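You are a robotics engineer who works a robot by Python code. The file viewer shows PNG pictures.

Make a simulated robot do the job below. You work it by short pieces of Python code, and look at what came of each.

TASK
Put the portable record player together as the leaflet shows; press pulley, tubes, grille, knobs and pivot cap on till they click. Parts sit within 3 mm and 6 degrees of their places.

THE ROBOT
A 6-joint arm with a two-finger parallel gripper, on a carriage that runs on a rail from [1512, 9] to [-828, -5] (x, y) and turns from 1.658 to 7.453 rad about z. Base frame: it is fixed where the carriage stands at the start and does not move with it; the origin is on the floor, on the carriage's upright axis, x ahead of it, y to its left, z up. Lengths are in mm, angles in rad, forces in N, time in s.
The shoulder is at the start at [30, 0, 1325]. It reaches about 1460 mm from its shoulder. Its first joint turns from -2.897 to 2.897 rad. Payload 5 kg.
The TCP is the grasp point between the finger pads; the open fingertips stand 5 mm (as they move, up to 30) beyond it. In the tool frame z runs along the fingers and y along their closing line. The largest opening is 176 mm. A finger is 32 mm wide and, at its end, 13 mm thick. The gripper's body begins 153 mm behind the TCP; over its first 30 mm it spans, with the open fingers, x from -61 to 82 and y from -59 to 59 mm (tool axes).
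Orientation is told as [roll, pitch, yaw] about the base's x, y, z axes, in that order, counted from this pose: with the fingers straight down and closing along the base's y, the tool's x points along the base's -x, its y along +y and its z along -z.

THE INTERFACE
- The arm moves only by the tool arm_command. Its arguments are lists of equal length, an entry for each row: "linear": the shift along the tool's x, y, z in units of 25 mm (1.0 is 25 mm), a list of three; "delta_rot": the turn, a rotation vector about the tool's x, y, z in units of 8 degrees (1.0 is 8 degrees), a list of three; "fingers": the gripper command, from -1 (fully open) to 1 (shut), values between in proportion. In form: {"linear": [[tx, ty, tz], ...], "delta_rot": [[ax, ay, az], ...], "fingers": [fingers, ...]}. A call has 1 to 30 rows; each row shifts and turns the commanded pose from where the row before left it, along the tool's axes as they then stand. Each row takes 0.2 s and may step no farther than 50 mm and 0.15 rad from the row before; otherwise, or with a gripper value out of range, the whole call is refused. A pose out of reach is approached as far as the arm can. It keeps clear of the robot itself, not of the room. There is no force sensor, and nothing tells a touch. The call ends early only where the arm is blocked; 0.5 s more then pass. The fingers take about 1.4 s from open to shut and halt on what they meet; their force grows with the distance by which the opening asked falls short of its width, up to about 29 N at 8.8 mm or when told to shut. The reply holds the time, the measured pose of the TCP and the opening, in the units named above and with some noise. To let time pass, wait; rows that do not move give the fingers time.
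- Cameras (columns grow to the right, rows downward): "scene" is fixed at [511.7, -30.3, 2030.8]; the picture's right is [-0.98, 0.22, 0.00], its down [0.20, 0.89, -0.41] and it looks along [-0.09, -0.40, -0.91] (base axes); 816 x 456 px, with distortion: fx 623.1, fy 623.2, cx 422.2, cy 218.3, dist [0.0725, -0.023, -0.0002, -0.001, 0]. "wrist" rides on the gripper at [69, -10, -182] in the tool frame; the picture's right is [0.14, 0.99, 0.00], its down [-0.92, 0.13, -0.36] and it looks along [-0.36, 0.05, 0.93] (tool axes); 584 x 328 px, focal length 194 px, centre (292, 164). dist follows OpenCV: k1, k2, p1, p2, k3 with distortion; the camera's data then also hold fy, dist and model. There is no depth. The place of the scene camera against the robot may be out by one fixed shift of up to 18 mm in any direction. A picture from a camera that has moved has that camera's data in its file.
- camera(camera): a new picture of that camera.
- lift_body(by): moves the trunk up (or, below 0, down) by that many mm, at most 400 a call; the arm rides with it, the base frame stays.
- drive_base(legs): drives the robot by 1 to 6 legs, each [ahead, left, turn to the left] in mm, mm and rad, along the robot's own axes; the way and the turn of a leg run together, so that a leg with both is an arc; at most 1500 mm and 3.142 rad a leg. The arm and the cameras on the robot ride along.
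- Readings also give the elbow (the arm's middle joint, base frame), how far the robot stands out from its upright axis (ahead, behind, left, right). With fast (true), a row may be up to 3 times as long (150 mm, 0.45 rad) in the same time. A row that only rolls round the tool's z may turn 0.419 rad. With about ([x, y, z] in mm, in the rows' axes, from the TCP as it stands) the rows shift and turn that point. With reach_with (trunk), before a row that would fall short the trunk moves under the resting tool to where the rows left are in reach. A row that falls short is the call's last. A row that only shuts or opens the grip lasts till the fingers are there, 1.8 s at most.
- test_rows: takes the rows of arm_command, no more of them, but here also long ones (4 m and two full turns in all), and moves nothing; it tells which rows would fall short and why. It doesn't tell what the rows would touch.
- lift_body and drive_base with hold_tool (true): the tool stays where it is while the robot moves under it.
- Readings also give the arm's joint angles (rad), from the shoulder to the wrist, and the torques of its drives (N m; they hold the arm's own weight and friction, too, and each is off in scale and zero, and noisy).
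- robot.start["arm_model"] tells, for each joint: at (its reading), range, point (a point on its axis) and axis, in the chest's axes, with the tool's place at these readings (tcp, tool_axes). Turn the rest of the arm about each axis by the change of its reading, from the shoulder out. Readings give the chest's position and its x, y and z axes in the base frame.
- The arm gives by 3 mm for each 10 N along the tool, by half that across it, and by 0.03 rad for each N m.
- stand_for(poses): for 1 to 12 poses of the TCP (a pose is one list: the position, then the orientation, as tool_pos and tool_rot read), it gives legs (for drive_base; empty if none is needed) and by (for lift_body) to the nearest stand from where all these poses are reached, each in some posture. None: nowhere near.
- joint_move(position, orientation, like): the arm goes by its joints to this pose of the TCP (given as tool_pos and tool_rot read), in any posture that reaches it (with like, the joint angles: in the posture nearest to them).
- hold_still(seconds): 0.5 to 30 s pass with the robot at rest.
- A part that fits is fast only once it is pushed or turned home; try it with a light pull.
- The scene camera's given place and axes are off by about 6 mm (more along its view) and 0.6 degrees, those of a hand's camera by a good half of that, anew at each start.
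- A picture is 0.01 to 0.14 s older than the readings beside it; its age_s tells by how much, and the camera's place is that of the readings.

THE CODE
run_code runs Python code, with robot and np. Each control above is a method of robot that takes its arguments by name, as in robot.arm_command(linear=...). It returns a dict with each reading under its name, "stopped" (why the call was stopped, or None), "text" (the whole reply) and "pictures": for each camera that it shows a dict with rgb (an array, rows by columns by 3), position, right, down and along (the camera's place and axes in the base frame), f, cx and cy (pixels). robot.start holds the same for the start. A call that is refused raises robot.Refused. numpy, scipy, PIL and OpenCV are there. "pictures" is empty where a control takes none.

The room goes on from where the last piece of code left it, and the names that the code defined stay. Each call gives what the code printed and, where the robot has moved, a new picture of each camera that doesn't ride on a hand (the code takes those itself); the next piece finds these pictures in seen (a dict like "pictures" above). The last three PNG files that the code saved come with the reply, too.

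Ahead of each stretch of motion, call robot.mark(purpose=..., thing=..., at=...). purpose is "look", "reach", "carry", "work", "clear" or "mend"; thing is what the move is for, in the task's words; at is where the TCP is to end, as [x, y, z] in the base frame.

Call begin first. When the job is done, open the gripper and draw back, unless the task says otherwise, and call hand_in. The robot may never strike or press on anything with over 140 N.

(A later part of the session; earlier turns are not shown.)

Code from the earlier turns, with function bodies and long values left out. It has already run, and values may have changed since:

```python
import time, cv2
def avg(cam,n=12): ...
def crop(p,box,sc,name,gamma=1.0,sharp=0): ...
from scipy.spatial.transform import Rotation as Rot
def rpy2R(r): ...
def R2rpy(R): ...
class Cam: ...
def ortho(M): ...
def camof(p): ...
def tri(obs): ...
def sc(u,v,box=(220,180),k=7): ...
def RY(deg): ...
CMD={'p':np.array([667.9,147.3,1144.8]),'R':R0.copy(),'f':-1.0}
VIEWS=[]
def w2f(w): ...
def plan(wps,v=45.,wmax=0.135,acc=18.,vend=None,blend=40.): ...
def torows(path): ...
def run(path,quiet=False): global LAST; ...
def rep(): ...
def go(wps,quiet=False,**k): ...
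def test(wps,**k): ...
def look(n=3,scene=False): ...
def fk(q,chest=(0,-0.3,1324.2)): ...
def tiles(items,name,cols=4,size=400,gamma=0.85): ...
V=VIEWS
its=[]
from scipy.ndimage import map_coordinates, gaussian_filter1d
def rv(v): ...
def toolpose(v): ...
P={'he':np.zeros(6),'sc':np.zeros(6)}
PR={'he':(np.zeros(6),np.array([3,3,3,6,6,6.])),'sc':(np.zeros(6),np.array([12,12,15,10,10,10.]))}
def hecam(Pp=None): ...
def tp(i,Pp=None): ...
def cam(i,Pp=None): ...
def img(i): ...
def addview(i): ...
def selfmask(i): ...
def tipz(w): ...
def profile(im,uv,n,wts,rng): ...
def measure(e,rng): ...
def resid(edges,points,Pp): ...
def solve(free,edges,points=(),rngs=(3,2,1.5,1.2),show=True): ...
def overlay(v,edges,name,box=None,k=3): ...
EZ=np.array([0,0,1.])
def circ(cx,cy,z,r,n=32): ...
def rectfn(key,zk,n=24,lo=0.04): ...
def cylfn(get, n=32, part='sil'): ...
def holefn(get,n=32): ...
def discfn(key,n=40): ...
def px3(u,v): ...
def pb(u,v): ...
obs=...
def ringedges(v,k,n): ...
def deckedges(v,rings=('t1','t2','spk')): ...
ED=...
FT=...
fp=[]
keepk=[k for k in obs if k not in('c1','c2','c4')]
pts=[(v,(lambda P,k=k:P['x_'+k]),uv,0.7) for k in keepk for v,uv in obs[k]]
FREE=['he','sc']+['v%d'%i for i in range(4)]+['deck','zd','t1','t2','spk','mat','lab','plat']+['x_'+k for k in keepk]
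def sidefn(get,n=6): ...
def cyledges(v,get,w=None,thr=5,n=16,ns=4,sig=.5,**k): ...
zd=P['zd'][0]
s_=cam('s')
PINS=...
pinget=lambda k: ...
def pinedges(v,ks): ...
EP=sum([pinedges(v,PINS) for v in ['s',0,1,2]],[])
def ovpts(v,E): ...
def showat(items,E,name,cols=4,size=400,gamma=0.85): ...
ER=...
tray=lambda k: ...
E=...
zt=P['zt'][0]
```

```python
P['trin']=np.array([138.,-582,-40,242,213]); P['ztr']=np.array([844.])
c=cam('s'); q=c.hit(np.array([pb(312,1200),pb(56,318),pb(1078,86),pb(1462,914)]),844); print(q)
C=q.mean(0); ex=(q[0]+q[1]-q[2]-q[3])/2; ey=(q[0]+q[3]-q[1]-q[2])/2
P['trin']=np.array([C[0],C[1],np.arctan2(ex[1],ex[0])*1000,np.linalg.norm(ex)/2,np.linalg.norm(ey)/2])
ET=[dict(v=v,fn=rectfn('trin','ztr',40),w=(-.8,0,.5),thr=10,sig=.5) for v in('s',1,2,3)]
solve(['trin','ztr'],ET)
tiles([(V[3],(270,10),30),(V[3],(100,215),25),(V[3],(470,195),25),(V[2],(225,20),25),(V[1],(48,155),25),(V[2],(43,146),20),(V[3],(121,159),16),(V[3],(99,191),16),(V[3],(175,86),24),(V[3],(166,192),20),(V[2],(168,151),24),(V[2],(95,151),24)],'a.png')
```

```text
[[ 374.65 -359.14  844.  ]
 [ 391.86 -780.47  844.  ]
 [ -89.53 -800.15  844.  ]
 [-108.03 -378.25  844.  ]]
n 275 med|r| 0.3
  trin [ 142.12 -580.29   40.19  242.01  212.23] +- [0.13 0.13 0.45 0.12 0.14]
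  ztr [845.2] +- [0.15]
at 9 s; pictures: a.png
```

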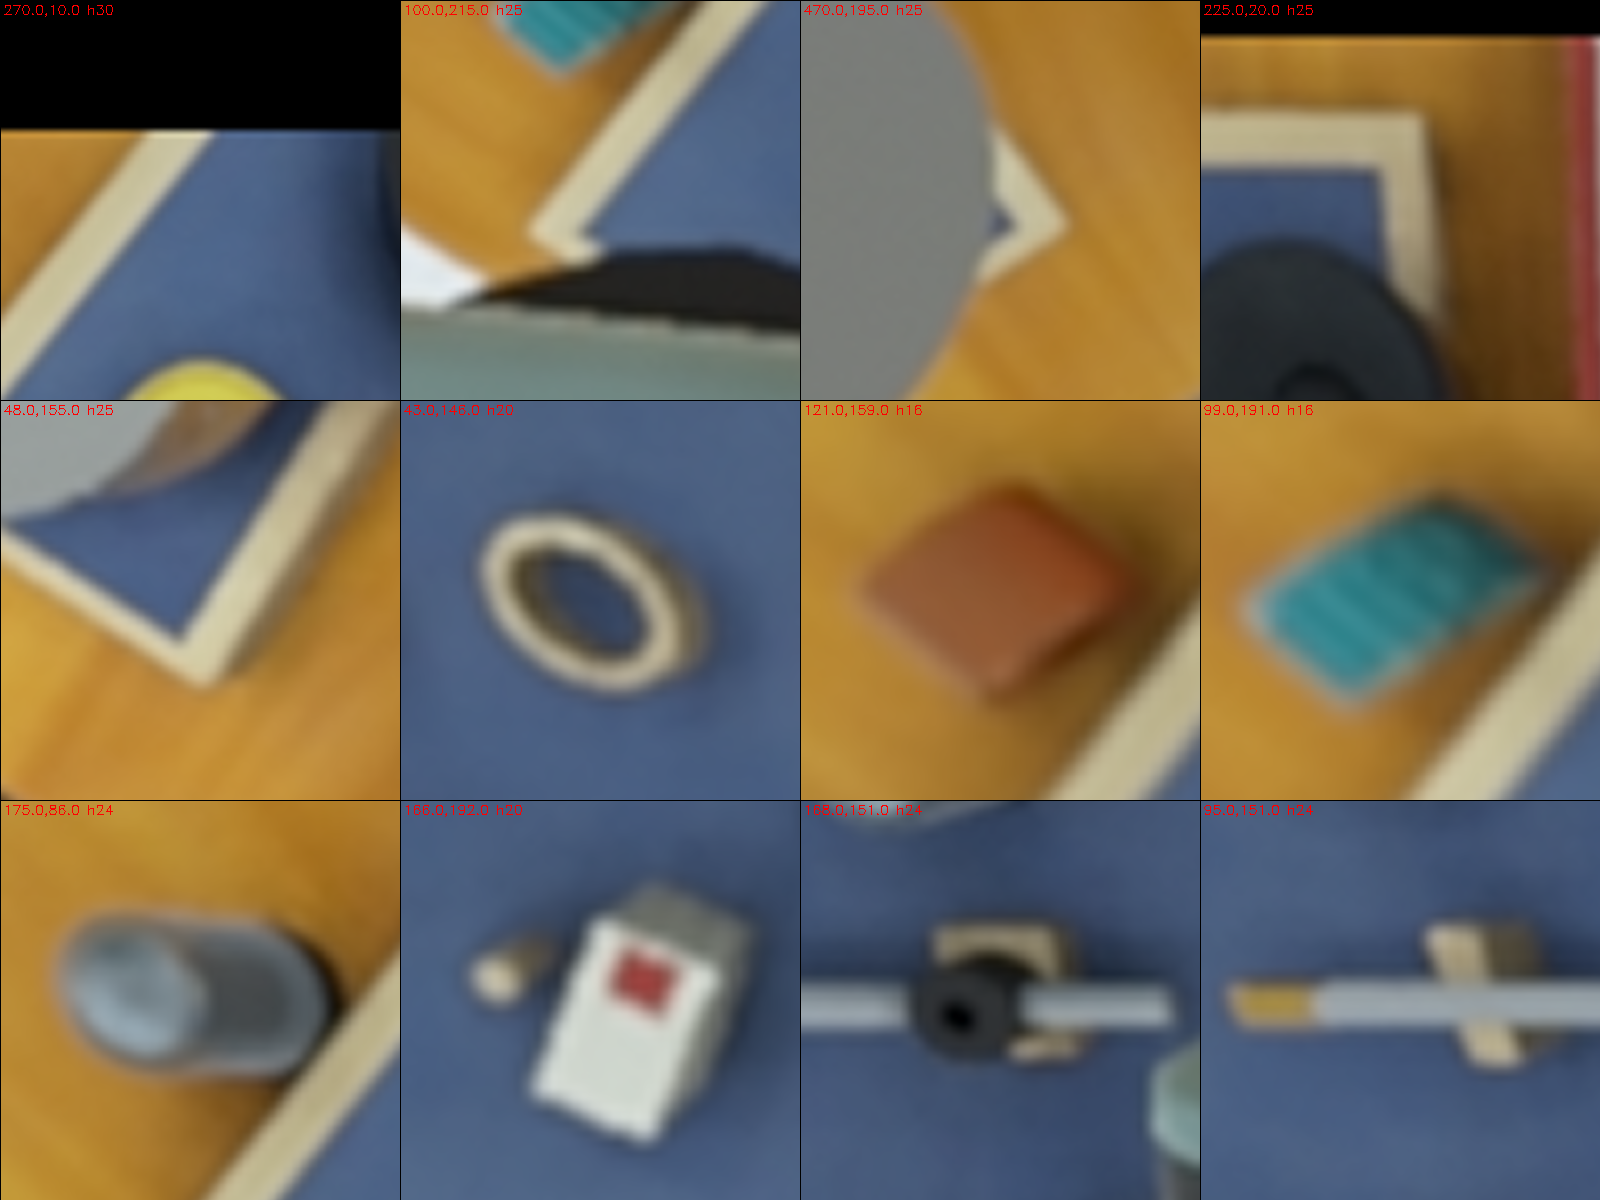

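```python
P['zt']=np.array([845.2]); zt=845.2
def snap(n=3):
    p=look(n); i=len(VIEWS)-1; addview(i); return i
robot.mark(purpose='reach',thing='pulley',at=[241.7,-464.8,878.5])
go([([241.7,-464.8,915],RY(-150),32),([241.7,-464.8,896],RY(-150),32)],v=25)
i=snap()
def pul_edges(v,k='pul',z0=lambda P:P['zt'][0]):
    return cyledges(v,lambda P:(P[k][0],P[k][1],z0(P),z0(P)+P[k][5],P[k][4]),w=(.5,.2,-.7),thr=4,n=20,nomask=True)+[dict(v=v,fn=cylfn(lambda P:(P[k][0],P[k][1],0,z0(P)+P[k][2],P[k][3]),20,'top'),w=(.5,.5,0),thr=5,nomask=True)]
P['pul']=np.array([241.7,-464.8,14.5,6,8,9.])
E=pul_edges(i); crop(VIEWS[i],(0,0,584,328),3,'a.png',0.9)
tiles([(img(i),cam(i).proj([241.7,-464.8,852]),16),(img(i),cam(i).proj([241.7,-464.8,852]),16,ovpts(i,E))],'b.png',2,600)
```

```text
t 10.1 pos [241.5, -465.3, 895.7] err [-0.2 -0.5 -0.3] rerr mrad [ 2.  0. -0.] w 31.3 tq [3.06, -55.95, 6.31, -2.99, 0.38, 0.02, 0.57]
view 4 cam in tool [  69.99   -7.87 -184.31]
at 10 s; pictures: scene, a.png, b.png
```

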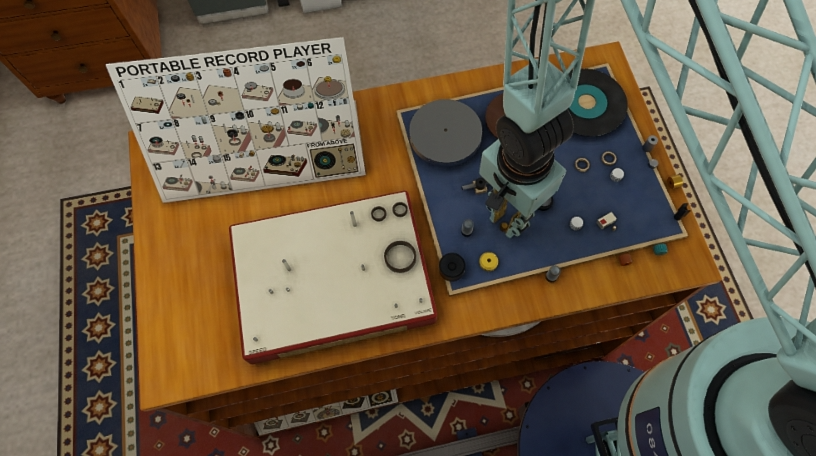

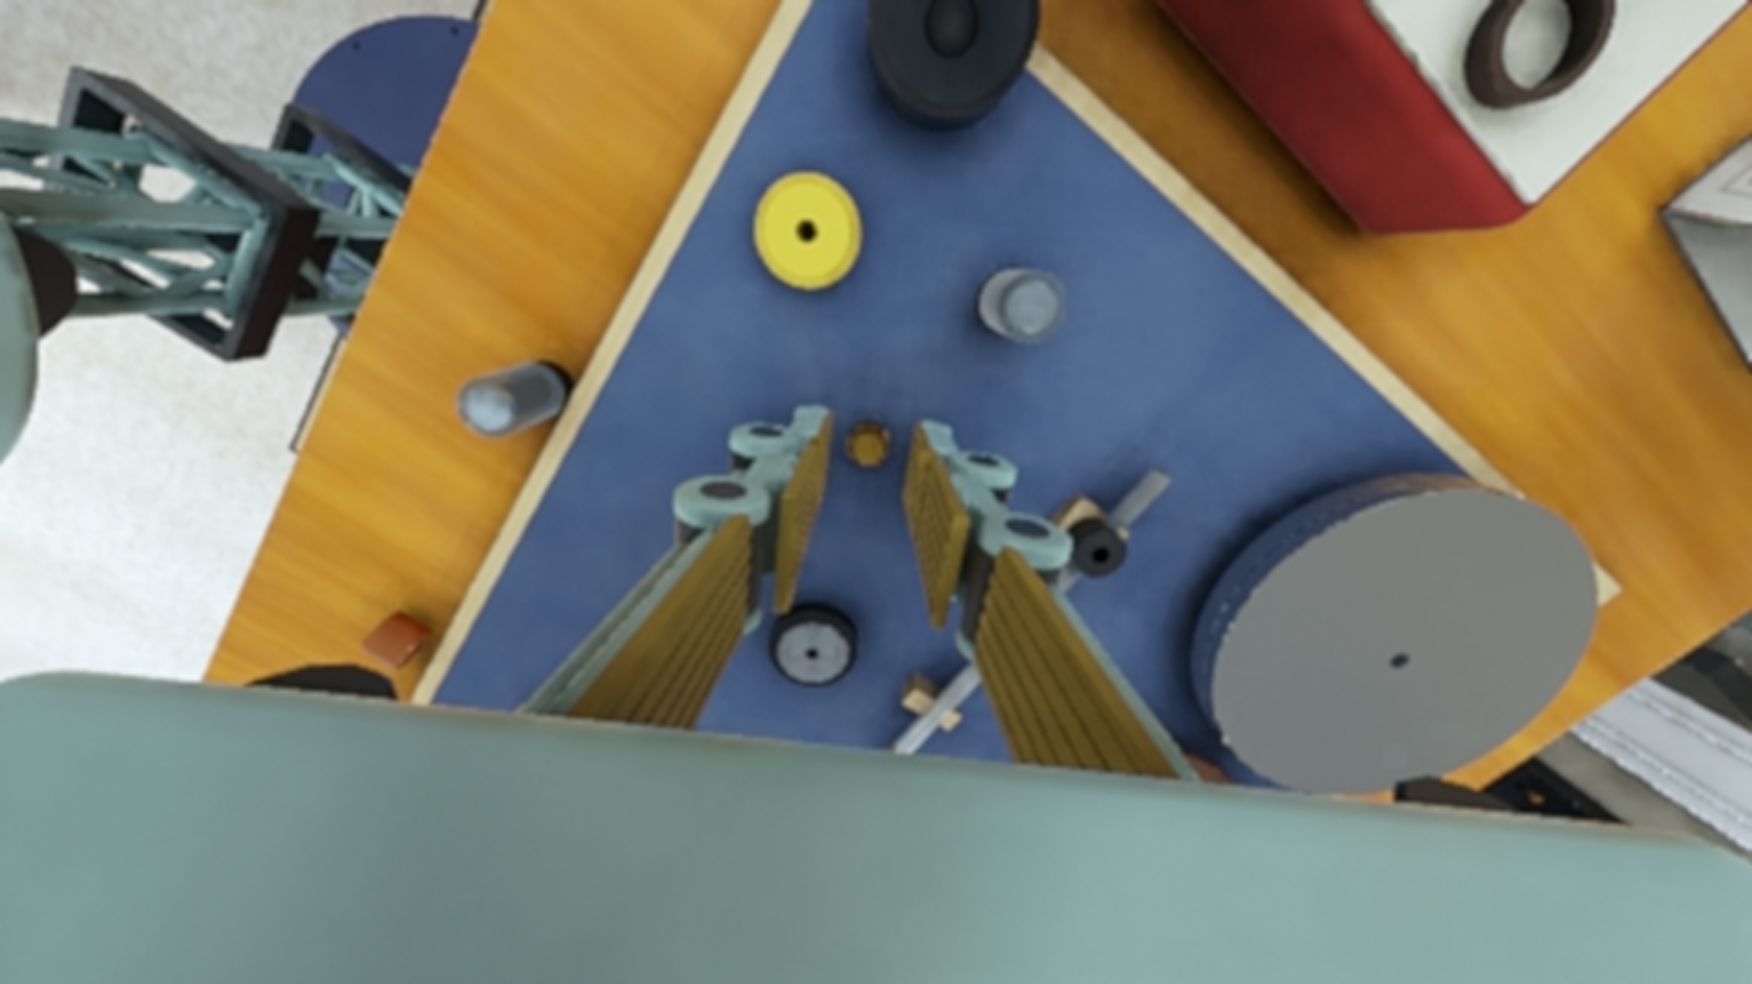

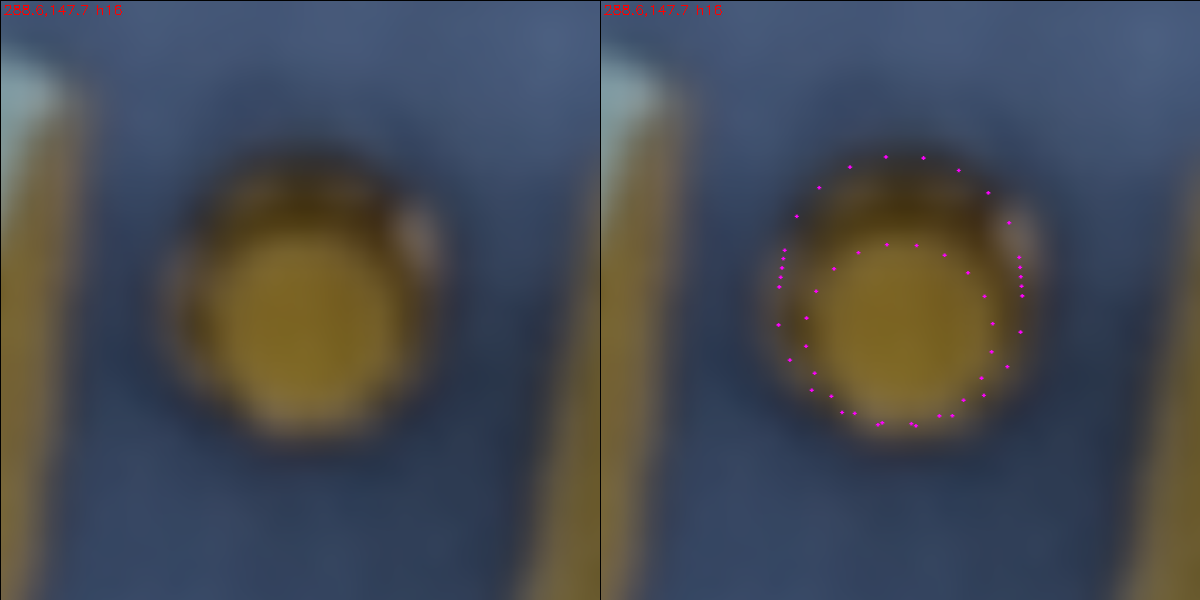

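```python
def grip(w,n=1,quiet=False):
    f=w2f(w); return run([(CMD['p'].copy(),CMD['R'].copy(),f)]*n,quiet)
def fing(path,w,n=1): return path+[(path[-1][0],path[-1][1],w2f(w))]*n
run(fing(plan([([241.8,-464.6,878.3],)],v=10,acc=8,vend=4),0))
i=snap(); E=pul_edges(i)
tiles([(img(i),cam(i).proj([241.7,-464.8,852]),24),(img(i),cam(i).proj([241.7,-464.8,852]),24,ovpts(i,E))],'b.png',2,600)
print(toolpose(VIEWS[i])[0])
```

```text
t 11.8 pos [241.5, -465.0, 878.6] err [-0.3 -0.4  0.3] rerr mrad [ 4.  1. -0.] w 16.7 tq [2.62, -58.09, 6.27, -3.15, 0.37, 0.22, 0.56]
view 5 cam in tool [  70.     -9.26 -182.09]
[ 242.39 -464.78  878.41]
at 12 s; pictures: scene, b.png
```

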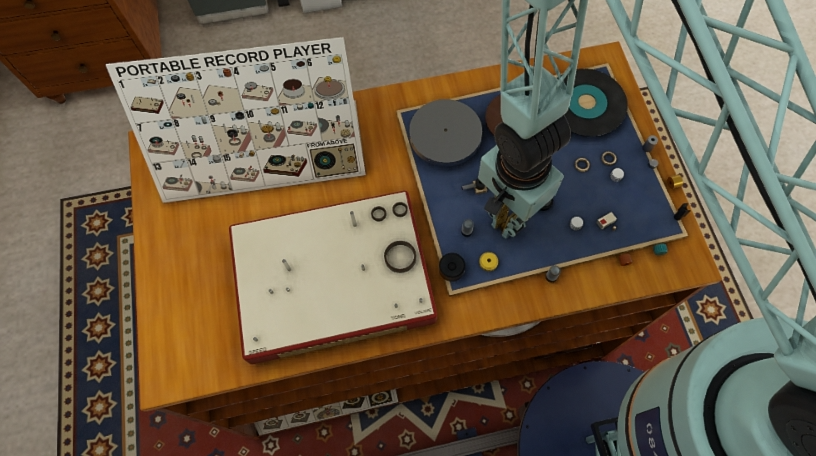

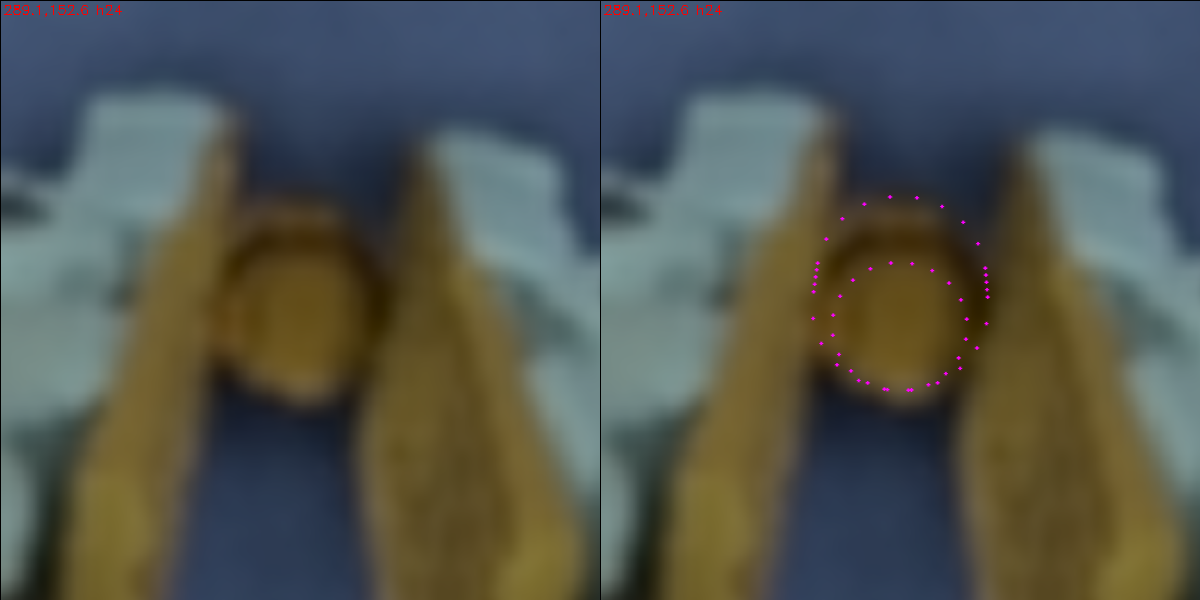

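```python
h=hecam()
def onx(uv,x): d=h.ray(uv); return h.pos+d*(x-h.pos[0])/d[0]
for nm,uv in {'tipout':(794,409),'j1c':(765,432),'j1out':(729,440),'j2c':(723,490),'j2out':(674,500),'R tipout':(949,427),'Rj1c':(982,461),'Rj1out':(1016,472),'Rj2c':(1026,528),'Rj2out':(1072,545)}.items(): print(nm,onx(px3(*uv),16),onx(px3(*uv),19))
iG=5
robot.mark(purpose='carry',thing='pulley',at=[681.4,-409.8,930])
go([([243,-464,950],),([330,-452,990],),([640,-414,990],RY(-146)),([681.4,-409.8,975],RY(-146)),([681.4,-409.8,946],)])
i=snap(); crop(VIEWS[i],(0,0,584,328),3,'a.png',0.9)
tiles([(img(iG),(289,153),20),(img(i),(289,153),20)],'b.png',2,600)
```

```text
tipout [ 16.   -29.57  21.8 ] [ 19.   -28.34   9.79]
j1c [ 16.   -34.36 -11.77] [ 19.   -32.86 -21.84]
j1out [ 16.   -42.55 -24.37] [ 19.   -40.57 -33.71]
j2c [ 16.   -35.42 -61.84] [ 19.   -33.86 -69.02]
j2out [ 16.   -43.73 -70.65] [ 19.   -41.68 -77.31]
R tipout [16.   27.99 25.62] [19.   25.89 13.38]
Rj1c [ 16.    33.65 -12.68] [ 19.    31.23 -22.7 ]
Rj1out [ 16.    42.91 -19.56] [ 19.    39.95 -29.18]
Rj2c [ 16.    35.22 -62.14] [ 19.    32.71 -69.3 ]
Rj2out [ 16.    44.15 -68.66] [ 19.    41.12 -75.45]
t 15.2 pos [680.6, -410.8, 945.4] err [-0.8 -1.  -0.6] rerr mrad [ 3. -2. -6.] w 16.7 tq [3.9, -71.14, 7.38, -15.75, 0.37, 0.19, 0.47]
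view 6 cam in tool [  68.69   -8.86 -182.19]
at 15 s; pictures: scene, a.png, b.png
```

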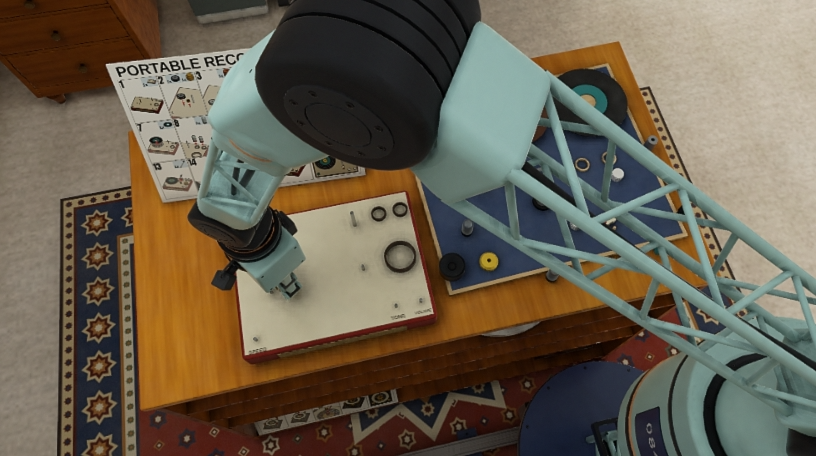

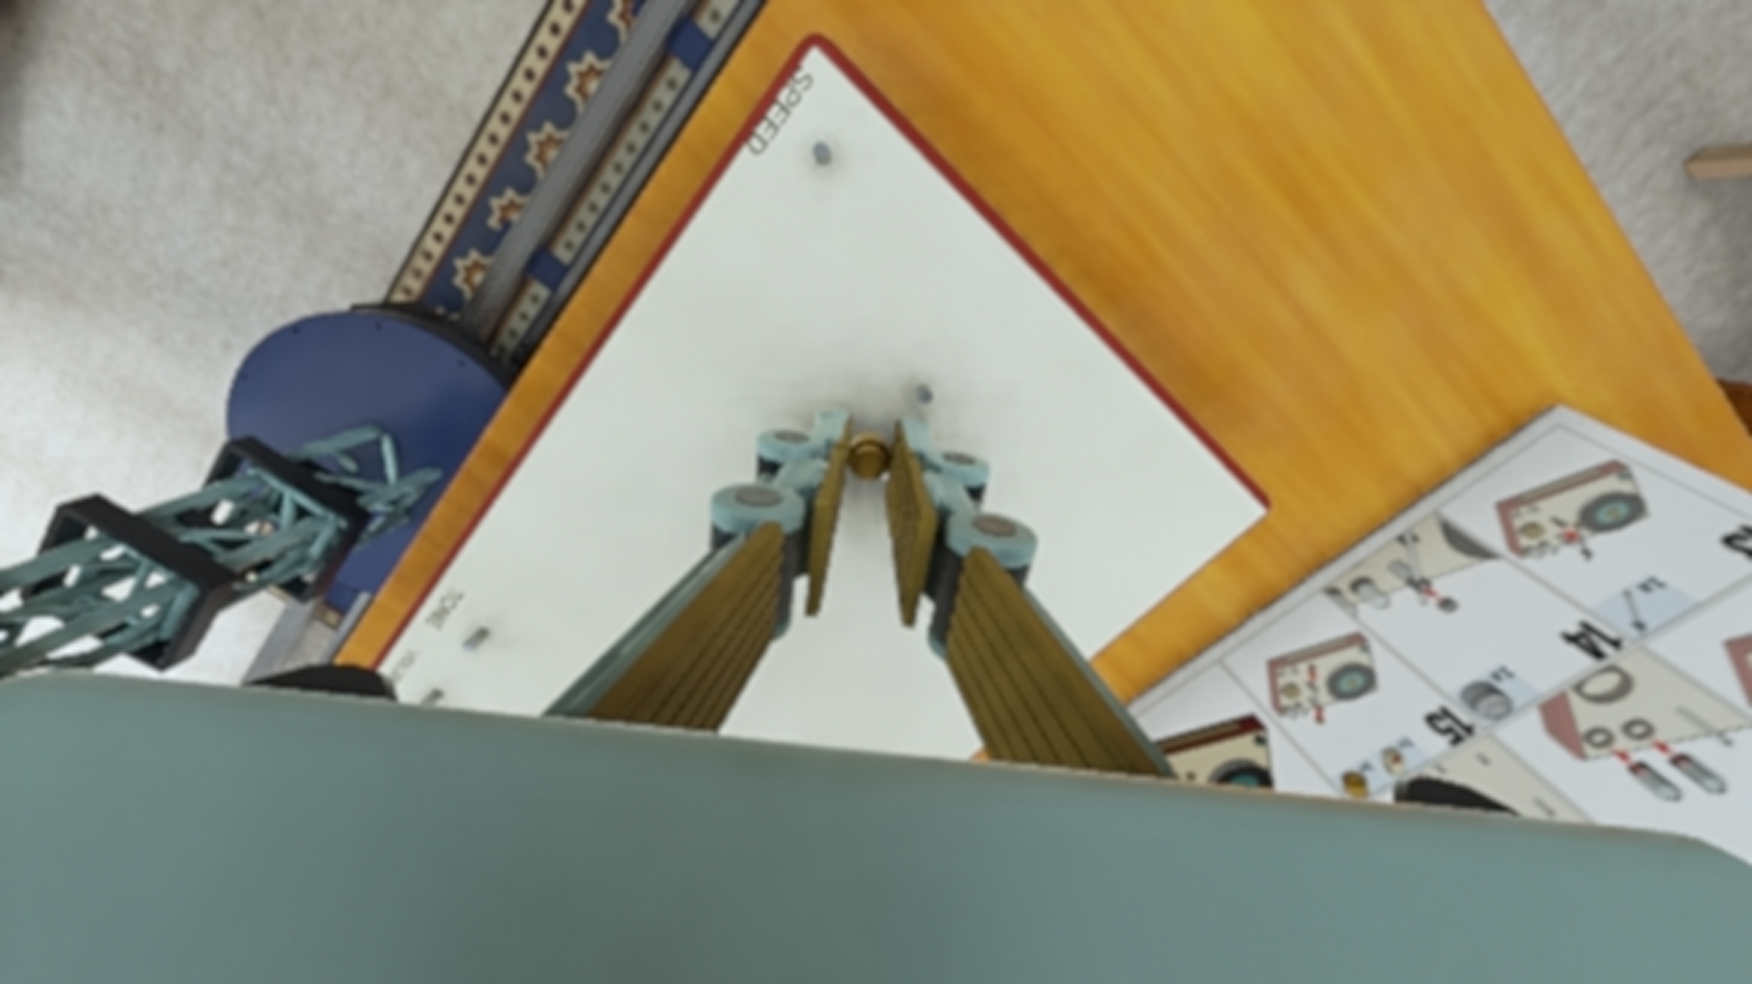

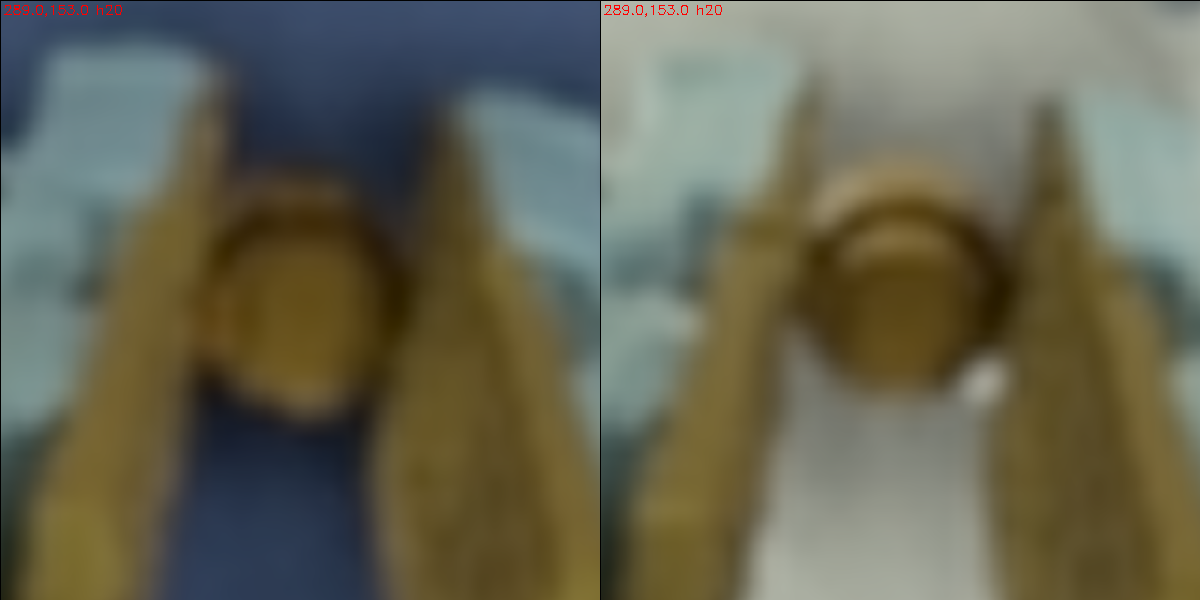

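```python
def tipz(w): return float(np.interp(w,[0,20,40,80,120,176],[29.5,30,30,27.7,22,5]))
EG=ED+EP+ET
for v in (4,5,6):
    EG+=deckedges(v)
for v in (4,5):
    EG+=[dict(v=v,fn=rectfn('trin','ztr',40),w=(-.8,0,.5),thr=10,sig=.5),dict(v=v,fn=discfn('plat'),w=None,thr=8,sig=.8)]
EG+=pinedges(6,['speed','idlp','tone','vol'])
for e in EG[-8:]:
    e['nomask']=True
def blob(v,X,sign=-1,R=3.5,w=(.33,.33,.33)):
    im=img(v)@np.array(w,np.float32)*sign; c=cam(v).proj(X) if len(X)==3 else np.array(X,float)
    for it in range(6):
        g=np.arange(-R-2,R+2.01,0.25); dx,dy=np.meshgrid(g,g); z=map_coordinates(im,[c[1]+dy,c[0]+dx],order=3,mode='nearest'); r=np.hypot(dx,dy)
        ins=r<=R; lo=np.median(z[(r>R)&(r<R+1.5)]); hi=z[ins].max(); wt=np.clip(z-(lo+0.35*(hi-lo)),0,None)*ins
        c=c+np.array([(wt*dx).sum(),(wt*dy).sum()])/wt.sum()
    return c
pts=[p_ for p_ in pts]
for v in (4,5):
    for k in ('adp','plt','idl'):
        uv=blob(v,P['x_'+k]); print(v,k,uv-cam(v).proj(P['x_'+k]))
        if selfmask(v)[int(uv[1]),int(uv[0])]==0 or k=='idl' and v==4: pts.append((v,(lambda P,k=k:P['x_'+k]),uv,0.4))
FREE=['he','sc']+['v%d'%i for i in range(7)]+['deck','zd','t1','t2','spk','mat','lab','plat','trin','ztr']+list(PINS)+['x_'+k for k in keepk]+['padw','tips']
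t0=time.time(); solve(FREE,EG,pts+fp,rngs=(2,1.2)); print(time.time()-t0)
overlay(6,EG,'a.png',(100,0,460,250),5)
```

```text
4 adp [ 0.38 -0.51]
4 plt [0.61 0.07]
4 idl [ 0.13 -0.27]
5 adp [-0.06 -0.25]
5 plt [-0.34 -0.27]
5 idl [-0.28 -0.43]
n 2075 med|r| 0.22
  he [-0.46  1.29 -3.64 -7.44  1.76  1.82] +- [0.31 0.24 0.75 0.74 0.94 0.98]
  sc [-6.04  7.63 -2.73 12.85 -5.26  4.58] +- [1.85 1.92 1.54 1.7  1.44 1.03]
  v0 [-0.05 -0.24 -0.09  0.57  0.28  0.11] +- [0.45 0.46 0.46 0.95 1.1  0.94]
  v1 [-0.02 -0.18 -0.11  0.    0.26  0.25] +- [0.32 0.32 0.28 0.96 0.95 0.7 ]
  v2 [-0.16 -0.01 -0.31  0.86  0.32  0.04] +- [0.26 0.25 0.26 1.   0.82 0.64]
  v3 [ 0.06  0.26  0.    0.39  1.13 -0.74] +- [0.3  0.29 0.3  1.03 1.06 0.72]
  v4 [-0.44  0.1  -0.09 -0.25  0.68 -0.15] +- [0.29 0.28 0.29 1.   1.12 0.8 ]
  v5 [ 0.03 -0.25  0.46 -0.88 -0.02 -0.06] +- [0.29 0.28 0.29 1.   1.14 0.81]
  v6 [ 0.58  0.31  0.15  0.09 -0.86  0.81] +- [0.4  0.33 0.29 1.16 1.12 0.77]
  deck [ 598.86 -435.05    4.    173.9   128.59] +- [0.28 0.32 1.   0.19 0.15]
  zd [896.81] +- [0.85]
  t1 [ 487.3  -525.87   14.     12.      8.59] +- [0.29 0.35 0.11 0.13 0.33]
  t2 [ 444.46 -526.11   14.     12.06    8.65] +- [0.29 0.34 0.09 0.1  0.21]
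  spk [ 463.58 -427.83   30.     27.05   13.85] +- [0.27 0.29 0.1  0.09 0.41]
  mat [ 149.44 -704.42  862.49   68.43] +- [0.84 0.9  1.33 0.27]
  lab [ -12.64 -711.34  861.23   43.89] +- [1.04 0.89 1.2  0.22]
  plat [ 310.62 -697.92  877.05   78.18] +- [0.48 0.64 0.92 0.22]
  trin [ 142.33 -579.95   40.73  241.99  212.1 ] +- [0.57 0.49 1.07 0.4  0.32]
  ztr [845.63] +- [0.88]
  spindle [ 674.38 -449.9    49.07    3.36] +- [0.36 0.38 0.5  0.09]
  pivot [ 537.26 -513.79   59.78    3.43] +- [0.3  0.39 0.64 0.11]
  restp [ 536.8  -420.49   18.58    2.82] +- [0.3  0.32 0.93 0.12]
  tone [ 490.06 -335.42    9.12    2.75] +- [0.37 0.32 0.77 0.17]
  vol [ 443.11 -335.32   13.62    2.57] +- [0.45 0.4  2.69 0.26]
  speed [ 748.81 -329.47   11.84    2.59] +- [0.41 0.42 0.62 0.13]
  idlp [ 711.75 -412.15   13.45    2.56] +- [0.37 0.39 0.37 0.09]
  pulp [ 681.19 -409.66    9.44    2.43] +- [0.39 0.39 0.45 0.13]
  x_adp [ 291.56 -399.35  859.27] +- [0.41 0.43 1.82]
  x_plt [ 310.58 -698.42  877.05] +- [0.53 2.5  2.04]
  x_idl [ 148.35 -504.25  859.45] +- [1.68 0.93 2.35]
  x_matc [ 149.59 -704.33  862.04] +- [2.4  2.37 3.19]
  x_tr1 [ 383.22 -349.99  845.  ] +- [1.13 0.89 2.93]
  x_tr2 [ 400.72 -792.01  841.15] +- [0.91 2.1  1.83]
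  x_tr3 [-115.96 -370.73  843.93] +- [2.18 1.05 2.13]
  x_tab [-152.82 -271.51  831.63] +- [2.1  1.47 2.17]
  x_lf [ 496.7  -648.53  839.29] +- [0.78 1.48 1.62]
  x_spt [ 674.16 -449.34  946.79] +- [1.04 0.72 1.71]
  padw [15.56] +- [0.2]
  tips [ 4.96 22.46 27.64 30.2 ] +- [0.48 1.12 1.45 1.08]
45.958189249038696
at 15 s; pictures: a.png
```

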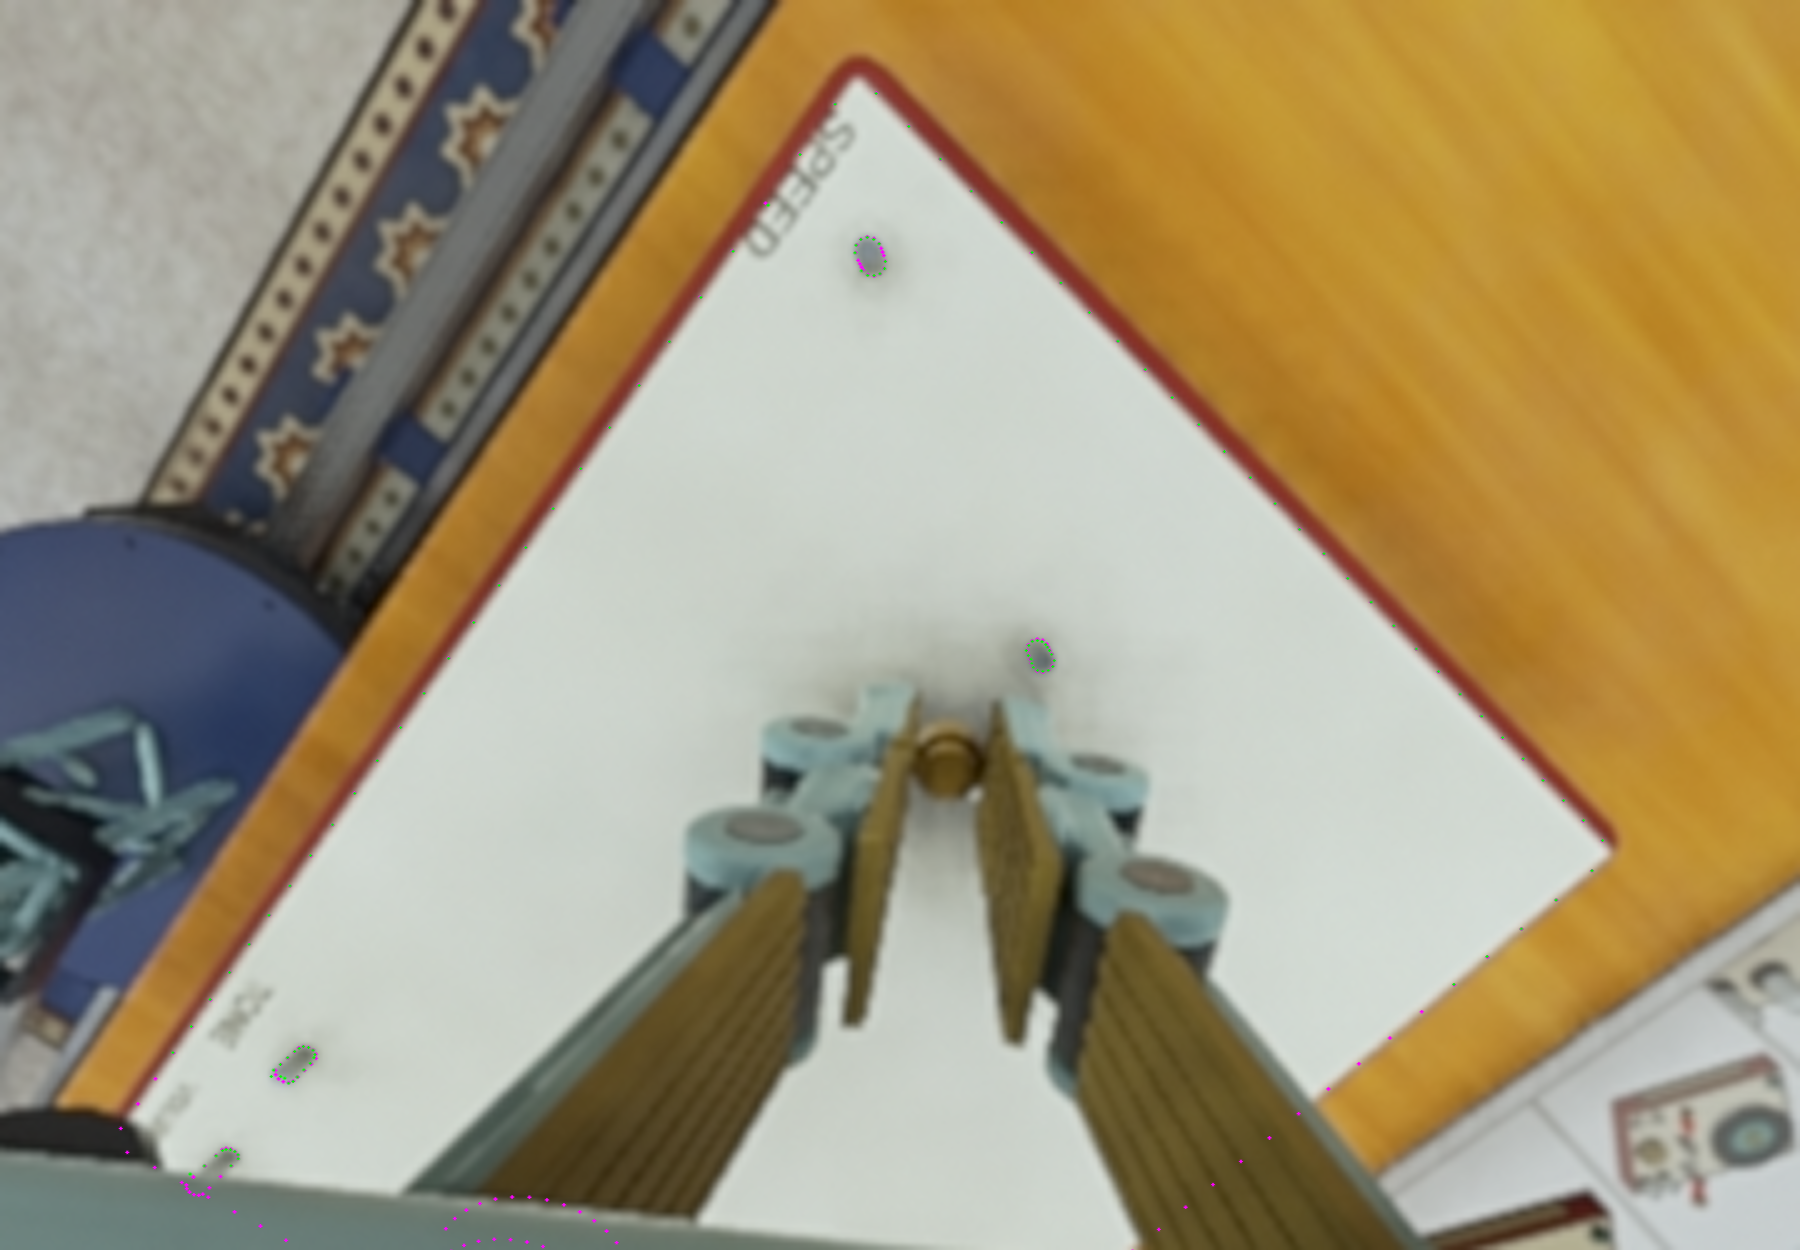

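```python
P['zt']=P['ztr'].copy(); zt=P['zt'][0]; zd=P['zd'][0]
def pul_e(v,get,bg):
    # get-> x,y,z0
    kw=dict(nomask=True)
    lo=lambda P:(get(P)[0],get(P)[1],get(P)[2],get(P)[2]+P['pshape'][3],P['pshape'][2])
    hi=lambda P:(get(P)[0],get(P)[1],get(P)[2]+P['pshape'][3],get(P)[2]+P['pshape'][0],P['pshape'][1])
    return lo,hi
P['pshape']=np.array([14,6.2,9,7.]); PR['pshape']=(np.array([14,6.2,9,7.]),np.array([1,.5,.3,1.5]))
P['pulw']=np.array([241.7,-464.8]); E=[]
for v in ('s',2,3,4):
    lo,hi=pul_e(v,lambda P:(*P['pulw'],P['zt'][0]),0)
    E+=cyledges(v,lo,w=(0,0,-1),thr=4,n=24,nomask=True)+[dict(v=v,fn=cylfn(hi,20,'near'),w=(.5,.5,0),thr=5,nomask=True)]
solve(['pulw','pshape'],E,rngs=(1.5,1.2,1))
p5,R5=tp(5); print('in hand from grasp',R5.T@(np.r_[P['pulw'],zt]-p5))
def held(v,k):
    def g(P):
        p,R=tp(v,P); return p+R@P[k]
    return g
def midkeep(v,half):
    p,R=tp(v); return lambda uv,X:np.abs((X-p)@R[:,1])<half
P['hp']=R5.T@(np.r_[P['pulw'],zt]-p5); PR['hp']=(P['hp']*[1,0,1],np.array([3,.5,.1]))
lo,hi=pul_e(6,held(6,'hp'),1)
E6=[dict(v=6,fn=cylfn(lo,40),w=(0,-.3,-.7),thr=6,nomask=True,keep=lambda uv,X:midkeep(6,6)(uv,X)&(X[:,2]<X[:,2].min()+1)),dict(v=6,fn=cylfn(hi,32,'far'),w=(0,-.3,-.7),thr=6,nomask=True,keep=midkeep(6,4.5))]
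solve(['hp'],E6,rngs=(1.5,1.2,1))
showat([(v,[*P['pulw'],zt+7],11) for v in('s',2,3,4)]+[(6,held(6,'hp')(P)+[0,0,7],12)],E+E6,'a.png',3)
print('pulley bottom',held(6,'hp')(P),'pin',P['pulp'],'tool',tp(6)[0],'cmd',CMD['p'])
```

```text
n 123 med|r| 0.4
  pulw [ 241.47 -464.48] +- [0.15 0.12]
  pshape [14.24  6.13  8.39  6.51] +- [0.58 0.21 0.11 0.58]
in hand from grasp [-0.55 -0.81 33.24]
n 8 med|r| 0.42
  hp [-0.37 -0.24 33.24] +- [0.25 0.36 0.1 ]
pulley bottom [ 680.79 -410.61  912.03] pin [ 681.19 -409.66    9.44    2.43] tool [ 681.15 -410.67  945.27] cmd [ 681.4 -409.8  946. ]
at 15 s; pictures: a.png
```

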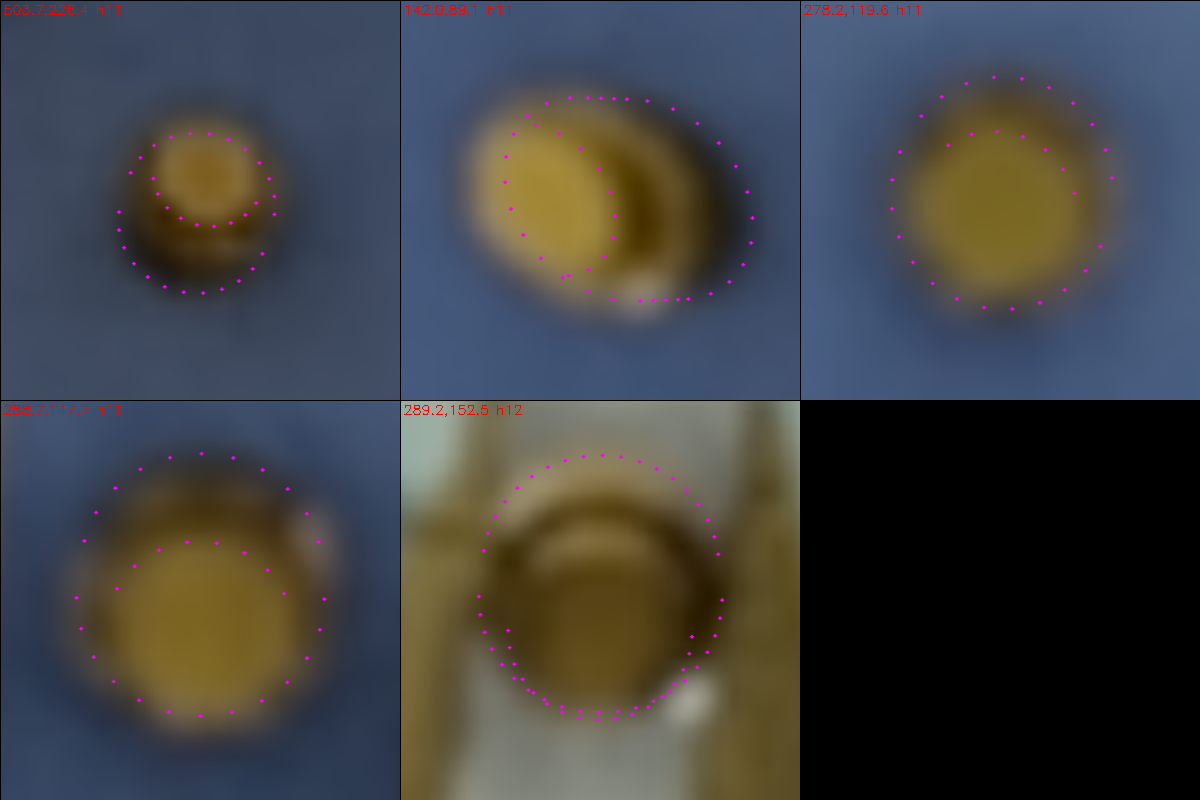

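```python
def locate(i,extra=(),pins=(),rings=('t1','t2','spk'),show=False):
    E=deckedges(i,rings)+pinedges(i,pins)+list(extra); solve(['v%d'%i],E,rngs=(2.5,1.5,1.2),show=show)
    p,R=tp(i); print('tool',p,'-cmd',p-VIEWS[i]['cmd']['p'],'tilt mrad',np.round(Rot.from_matrix(R@VIEWS[i]['cmd']['R'].T).as_rotvec()*1000,1),'n',sum(len(e['m'][0]) for e in E if e['m'] is not None)); return E
def rel(d,**k): return go([(CMD['p']+np.array(d,float),)],**k)
rel([0.4,0.95,-4],v=3,acc=3,vend=2)
i=snap(); locate(i,pins=['speed','tone']); print(held(i,'hp')(P),P['pulp'])
```

```text
t 15.9 pos [681.1, -409.2, 942.2] err [-0.7 -0.3  0.2] rerr mrad [ 0.  1. -6.] w 16.7 tq [3.73, -71.24, 6.74, -15.35, 0.5, 0.01, 0.54]
view 7 cam in tool [  69.37   -9.36 -182.56]
tool [ 681.49 -409.28  941.77] -cmd [-0.31 -0.43 -0.23] tilt mrad [ 0.9  0.  -4.4] n 74
[ 681.05 -409.26  908.53] [ 681.19 -409.66    9.44    2.43]
at 16 s; pictures: scene
```

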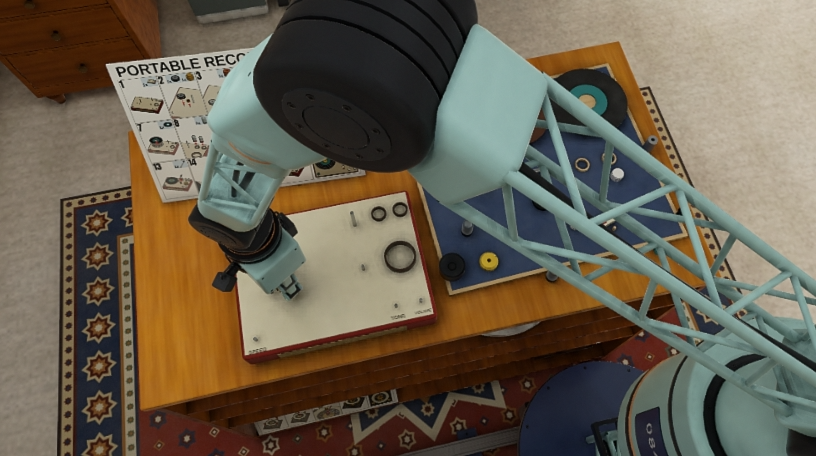

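```python
robot.mark(purpose='work',thing='pulley',at=[681.5,-409.6,930])
rel([0.1,-0.3,-7],v=2.5,acc=3,vend=2)
i=snap(); locate(i,pins=['speed','tone']); print(held(i,'hp')(P))
tiles([(img(6),(289,153),20),(img(i),(289,153),20)],'b.png',2,500)
```

```text
t 17.1 pos [682.3, -409.6, 937.6] err [ 0.4 -0.4  2.6] rerr mrad [ 1.  4. -6.] w 16.7 tq [1.62, -70.78, 7.27, -17.92, 0.53, -0.66, 0.57]
view 8 cam in tool [  68.57   -9.78 -181.88]
tool [ 681.97 -409.7   936.23] -cmd [ 0.07 -0.55  1.23] tilt mrad [ 1.1  4.4 -4.1] n 79
[ 681.39 -409.68  902.99]
at 17 s; pictures: scene, b.png
```

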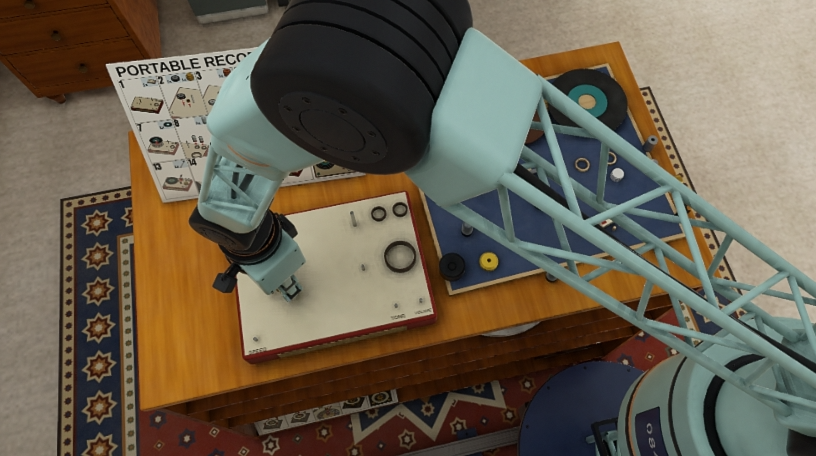

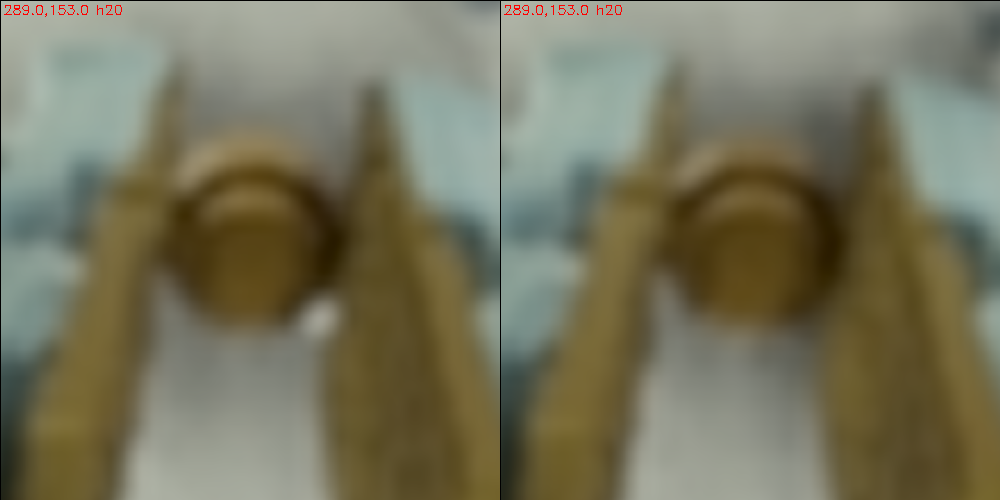

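```python
rel([-0.1,0,-11],v=3,acc=3,vend=2)
i=snap(); locate(i,pins=['speed','tone']); print(held(i,'hp')(P))
tiles([(img(6),(289,153),20),(img(i),(289,153),20)],'b.png',2,500)
```

```text
t 18.2 pos [680.7, -409.6, 931.0] err [-1.1 -0.4  7. ] rerr mrad [ 2.  3. -6.] w 16.7 tq [0.59, -60.98, 7.2, -15.14, -0.19, -1.39, 1.34]
view 9 cam in tool [  67.9    -8.42 -182.34]
tool [ 681.39 -409.86  930.95] -cmd [-0.41 -0.71  6.95] tilt mrad [ 3.1  1.6 -3.4] n 79
[ 680.9  -409.76  897.71]
at 18 s; pictures: scene, b.png
```

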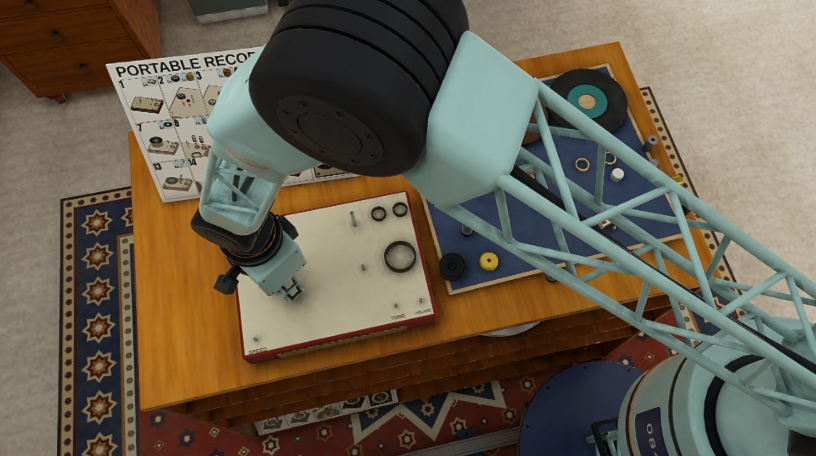

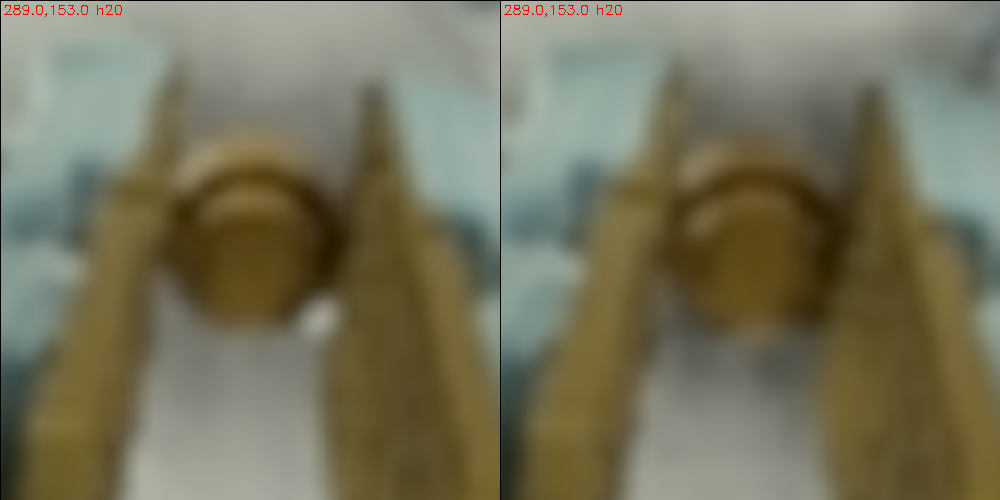

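```python
rel([0,0,-4],v=2,acc=3,vend=2)
i=snap(); locate(i,pins=['speed','tone']); print(held(i,'hp')(P))
tiles([(img(6),(289,153),20),(img(i),(289,153),20)],'b.png',2,500)
```

```text
t 18.8 pos [681.5, -408.4, 930.2] err [-0.3  0.8 10.2] rerr mrad [ 0.  1. -6.] w 16.7 tq [2.41, -54.97, 6.55, -15.16, 1.06, -1.26, 0.14]
view 10 cam in tool [  67.68   -9.53 -182.66]
tool [ 681.68 -409.56  929.63] -cmd [-0.12 -0.41  9.63] tilt mrad [ 1.8  0.6 -3.8] n 79
[ 681.22 -409.51  896.39]
at 19 s; pictures: scene, b.png
```

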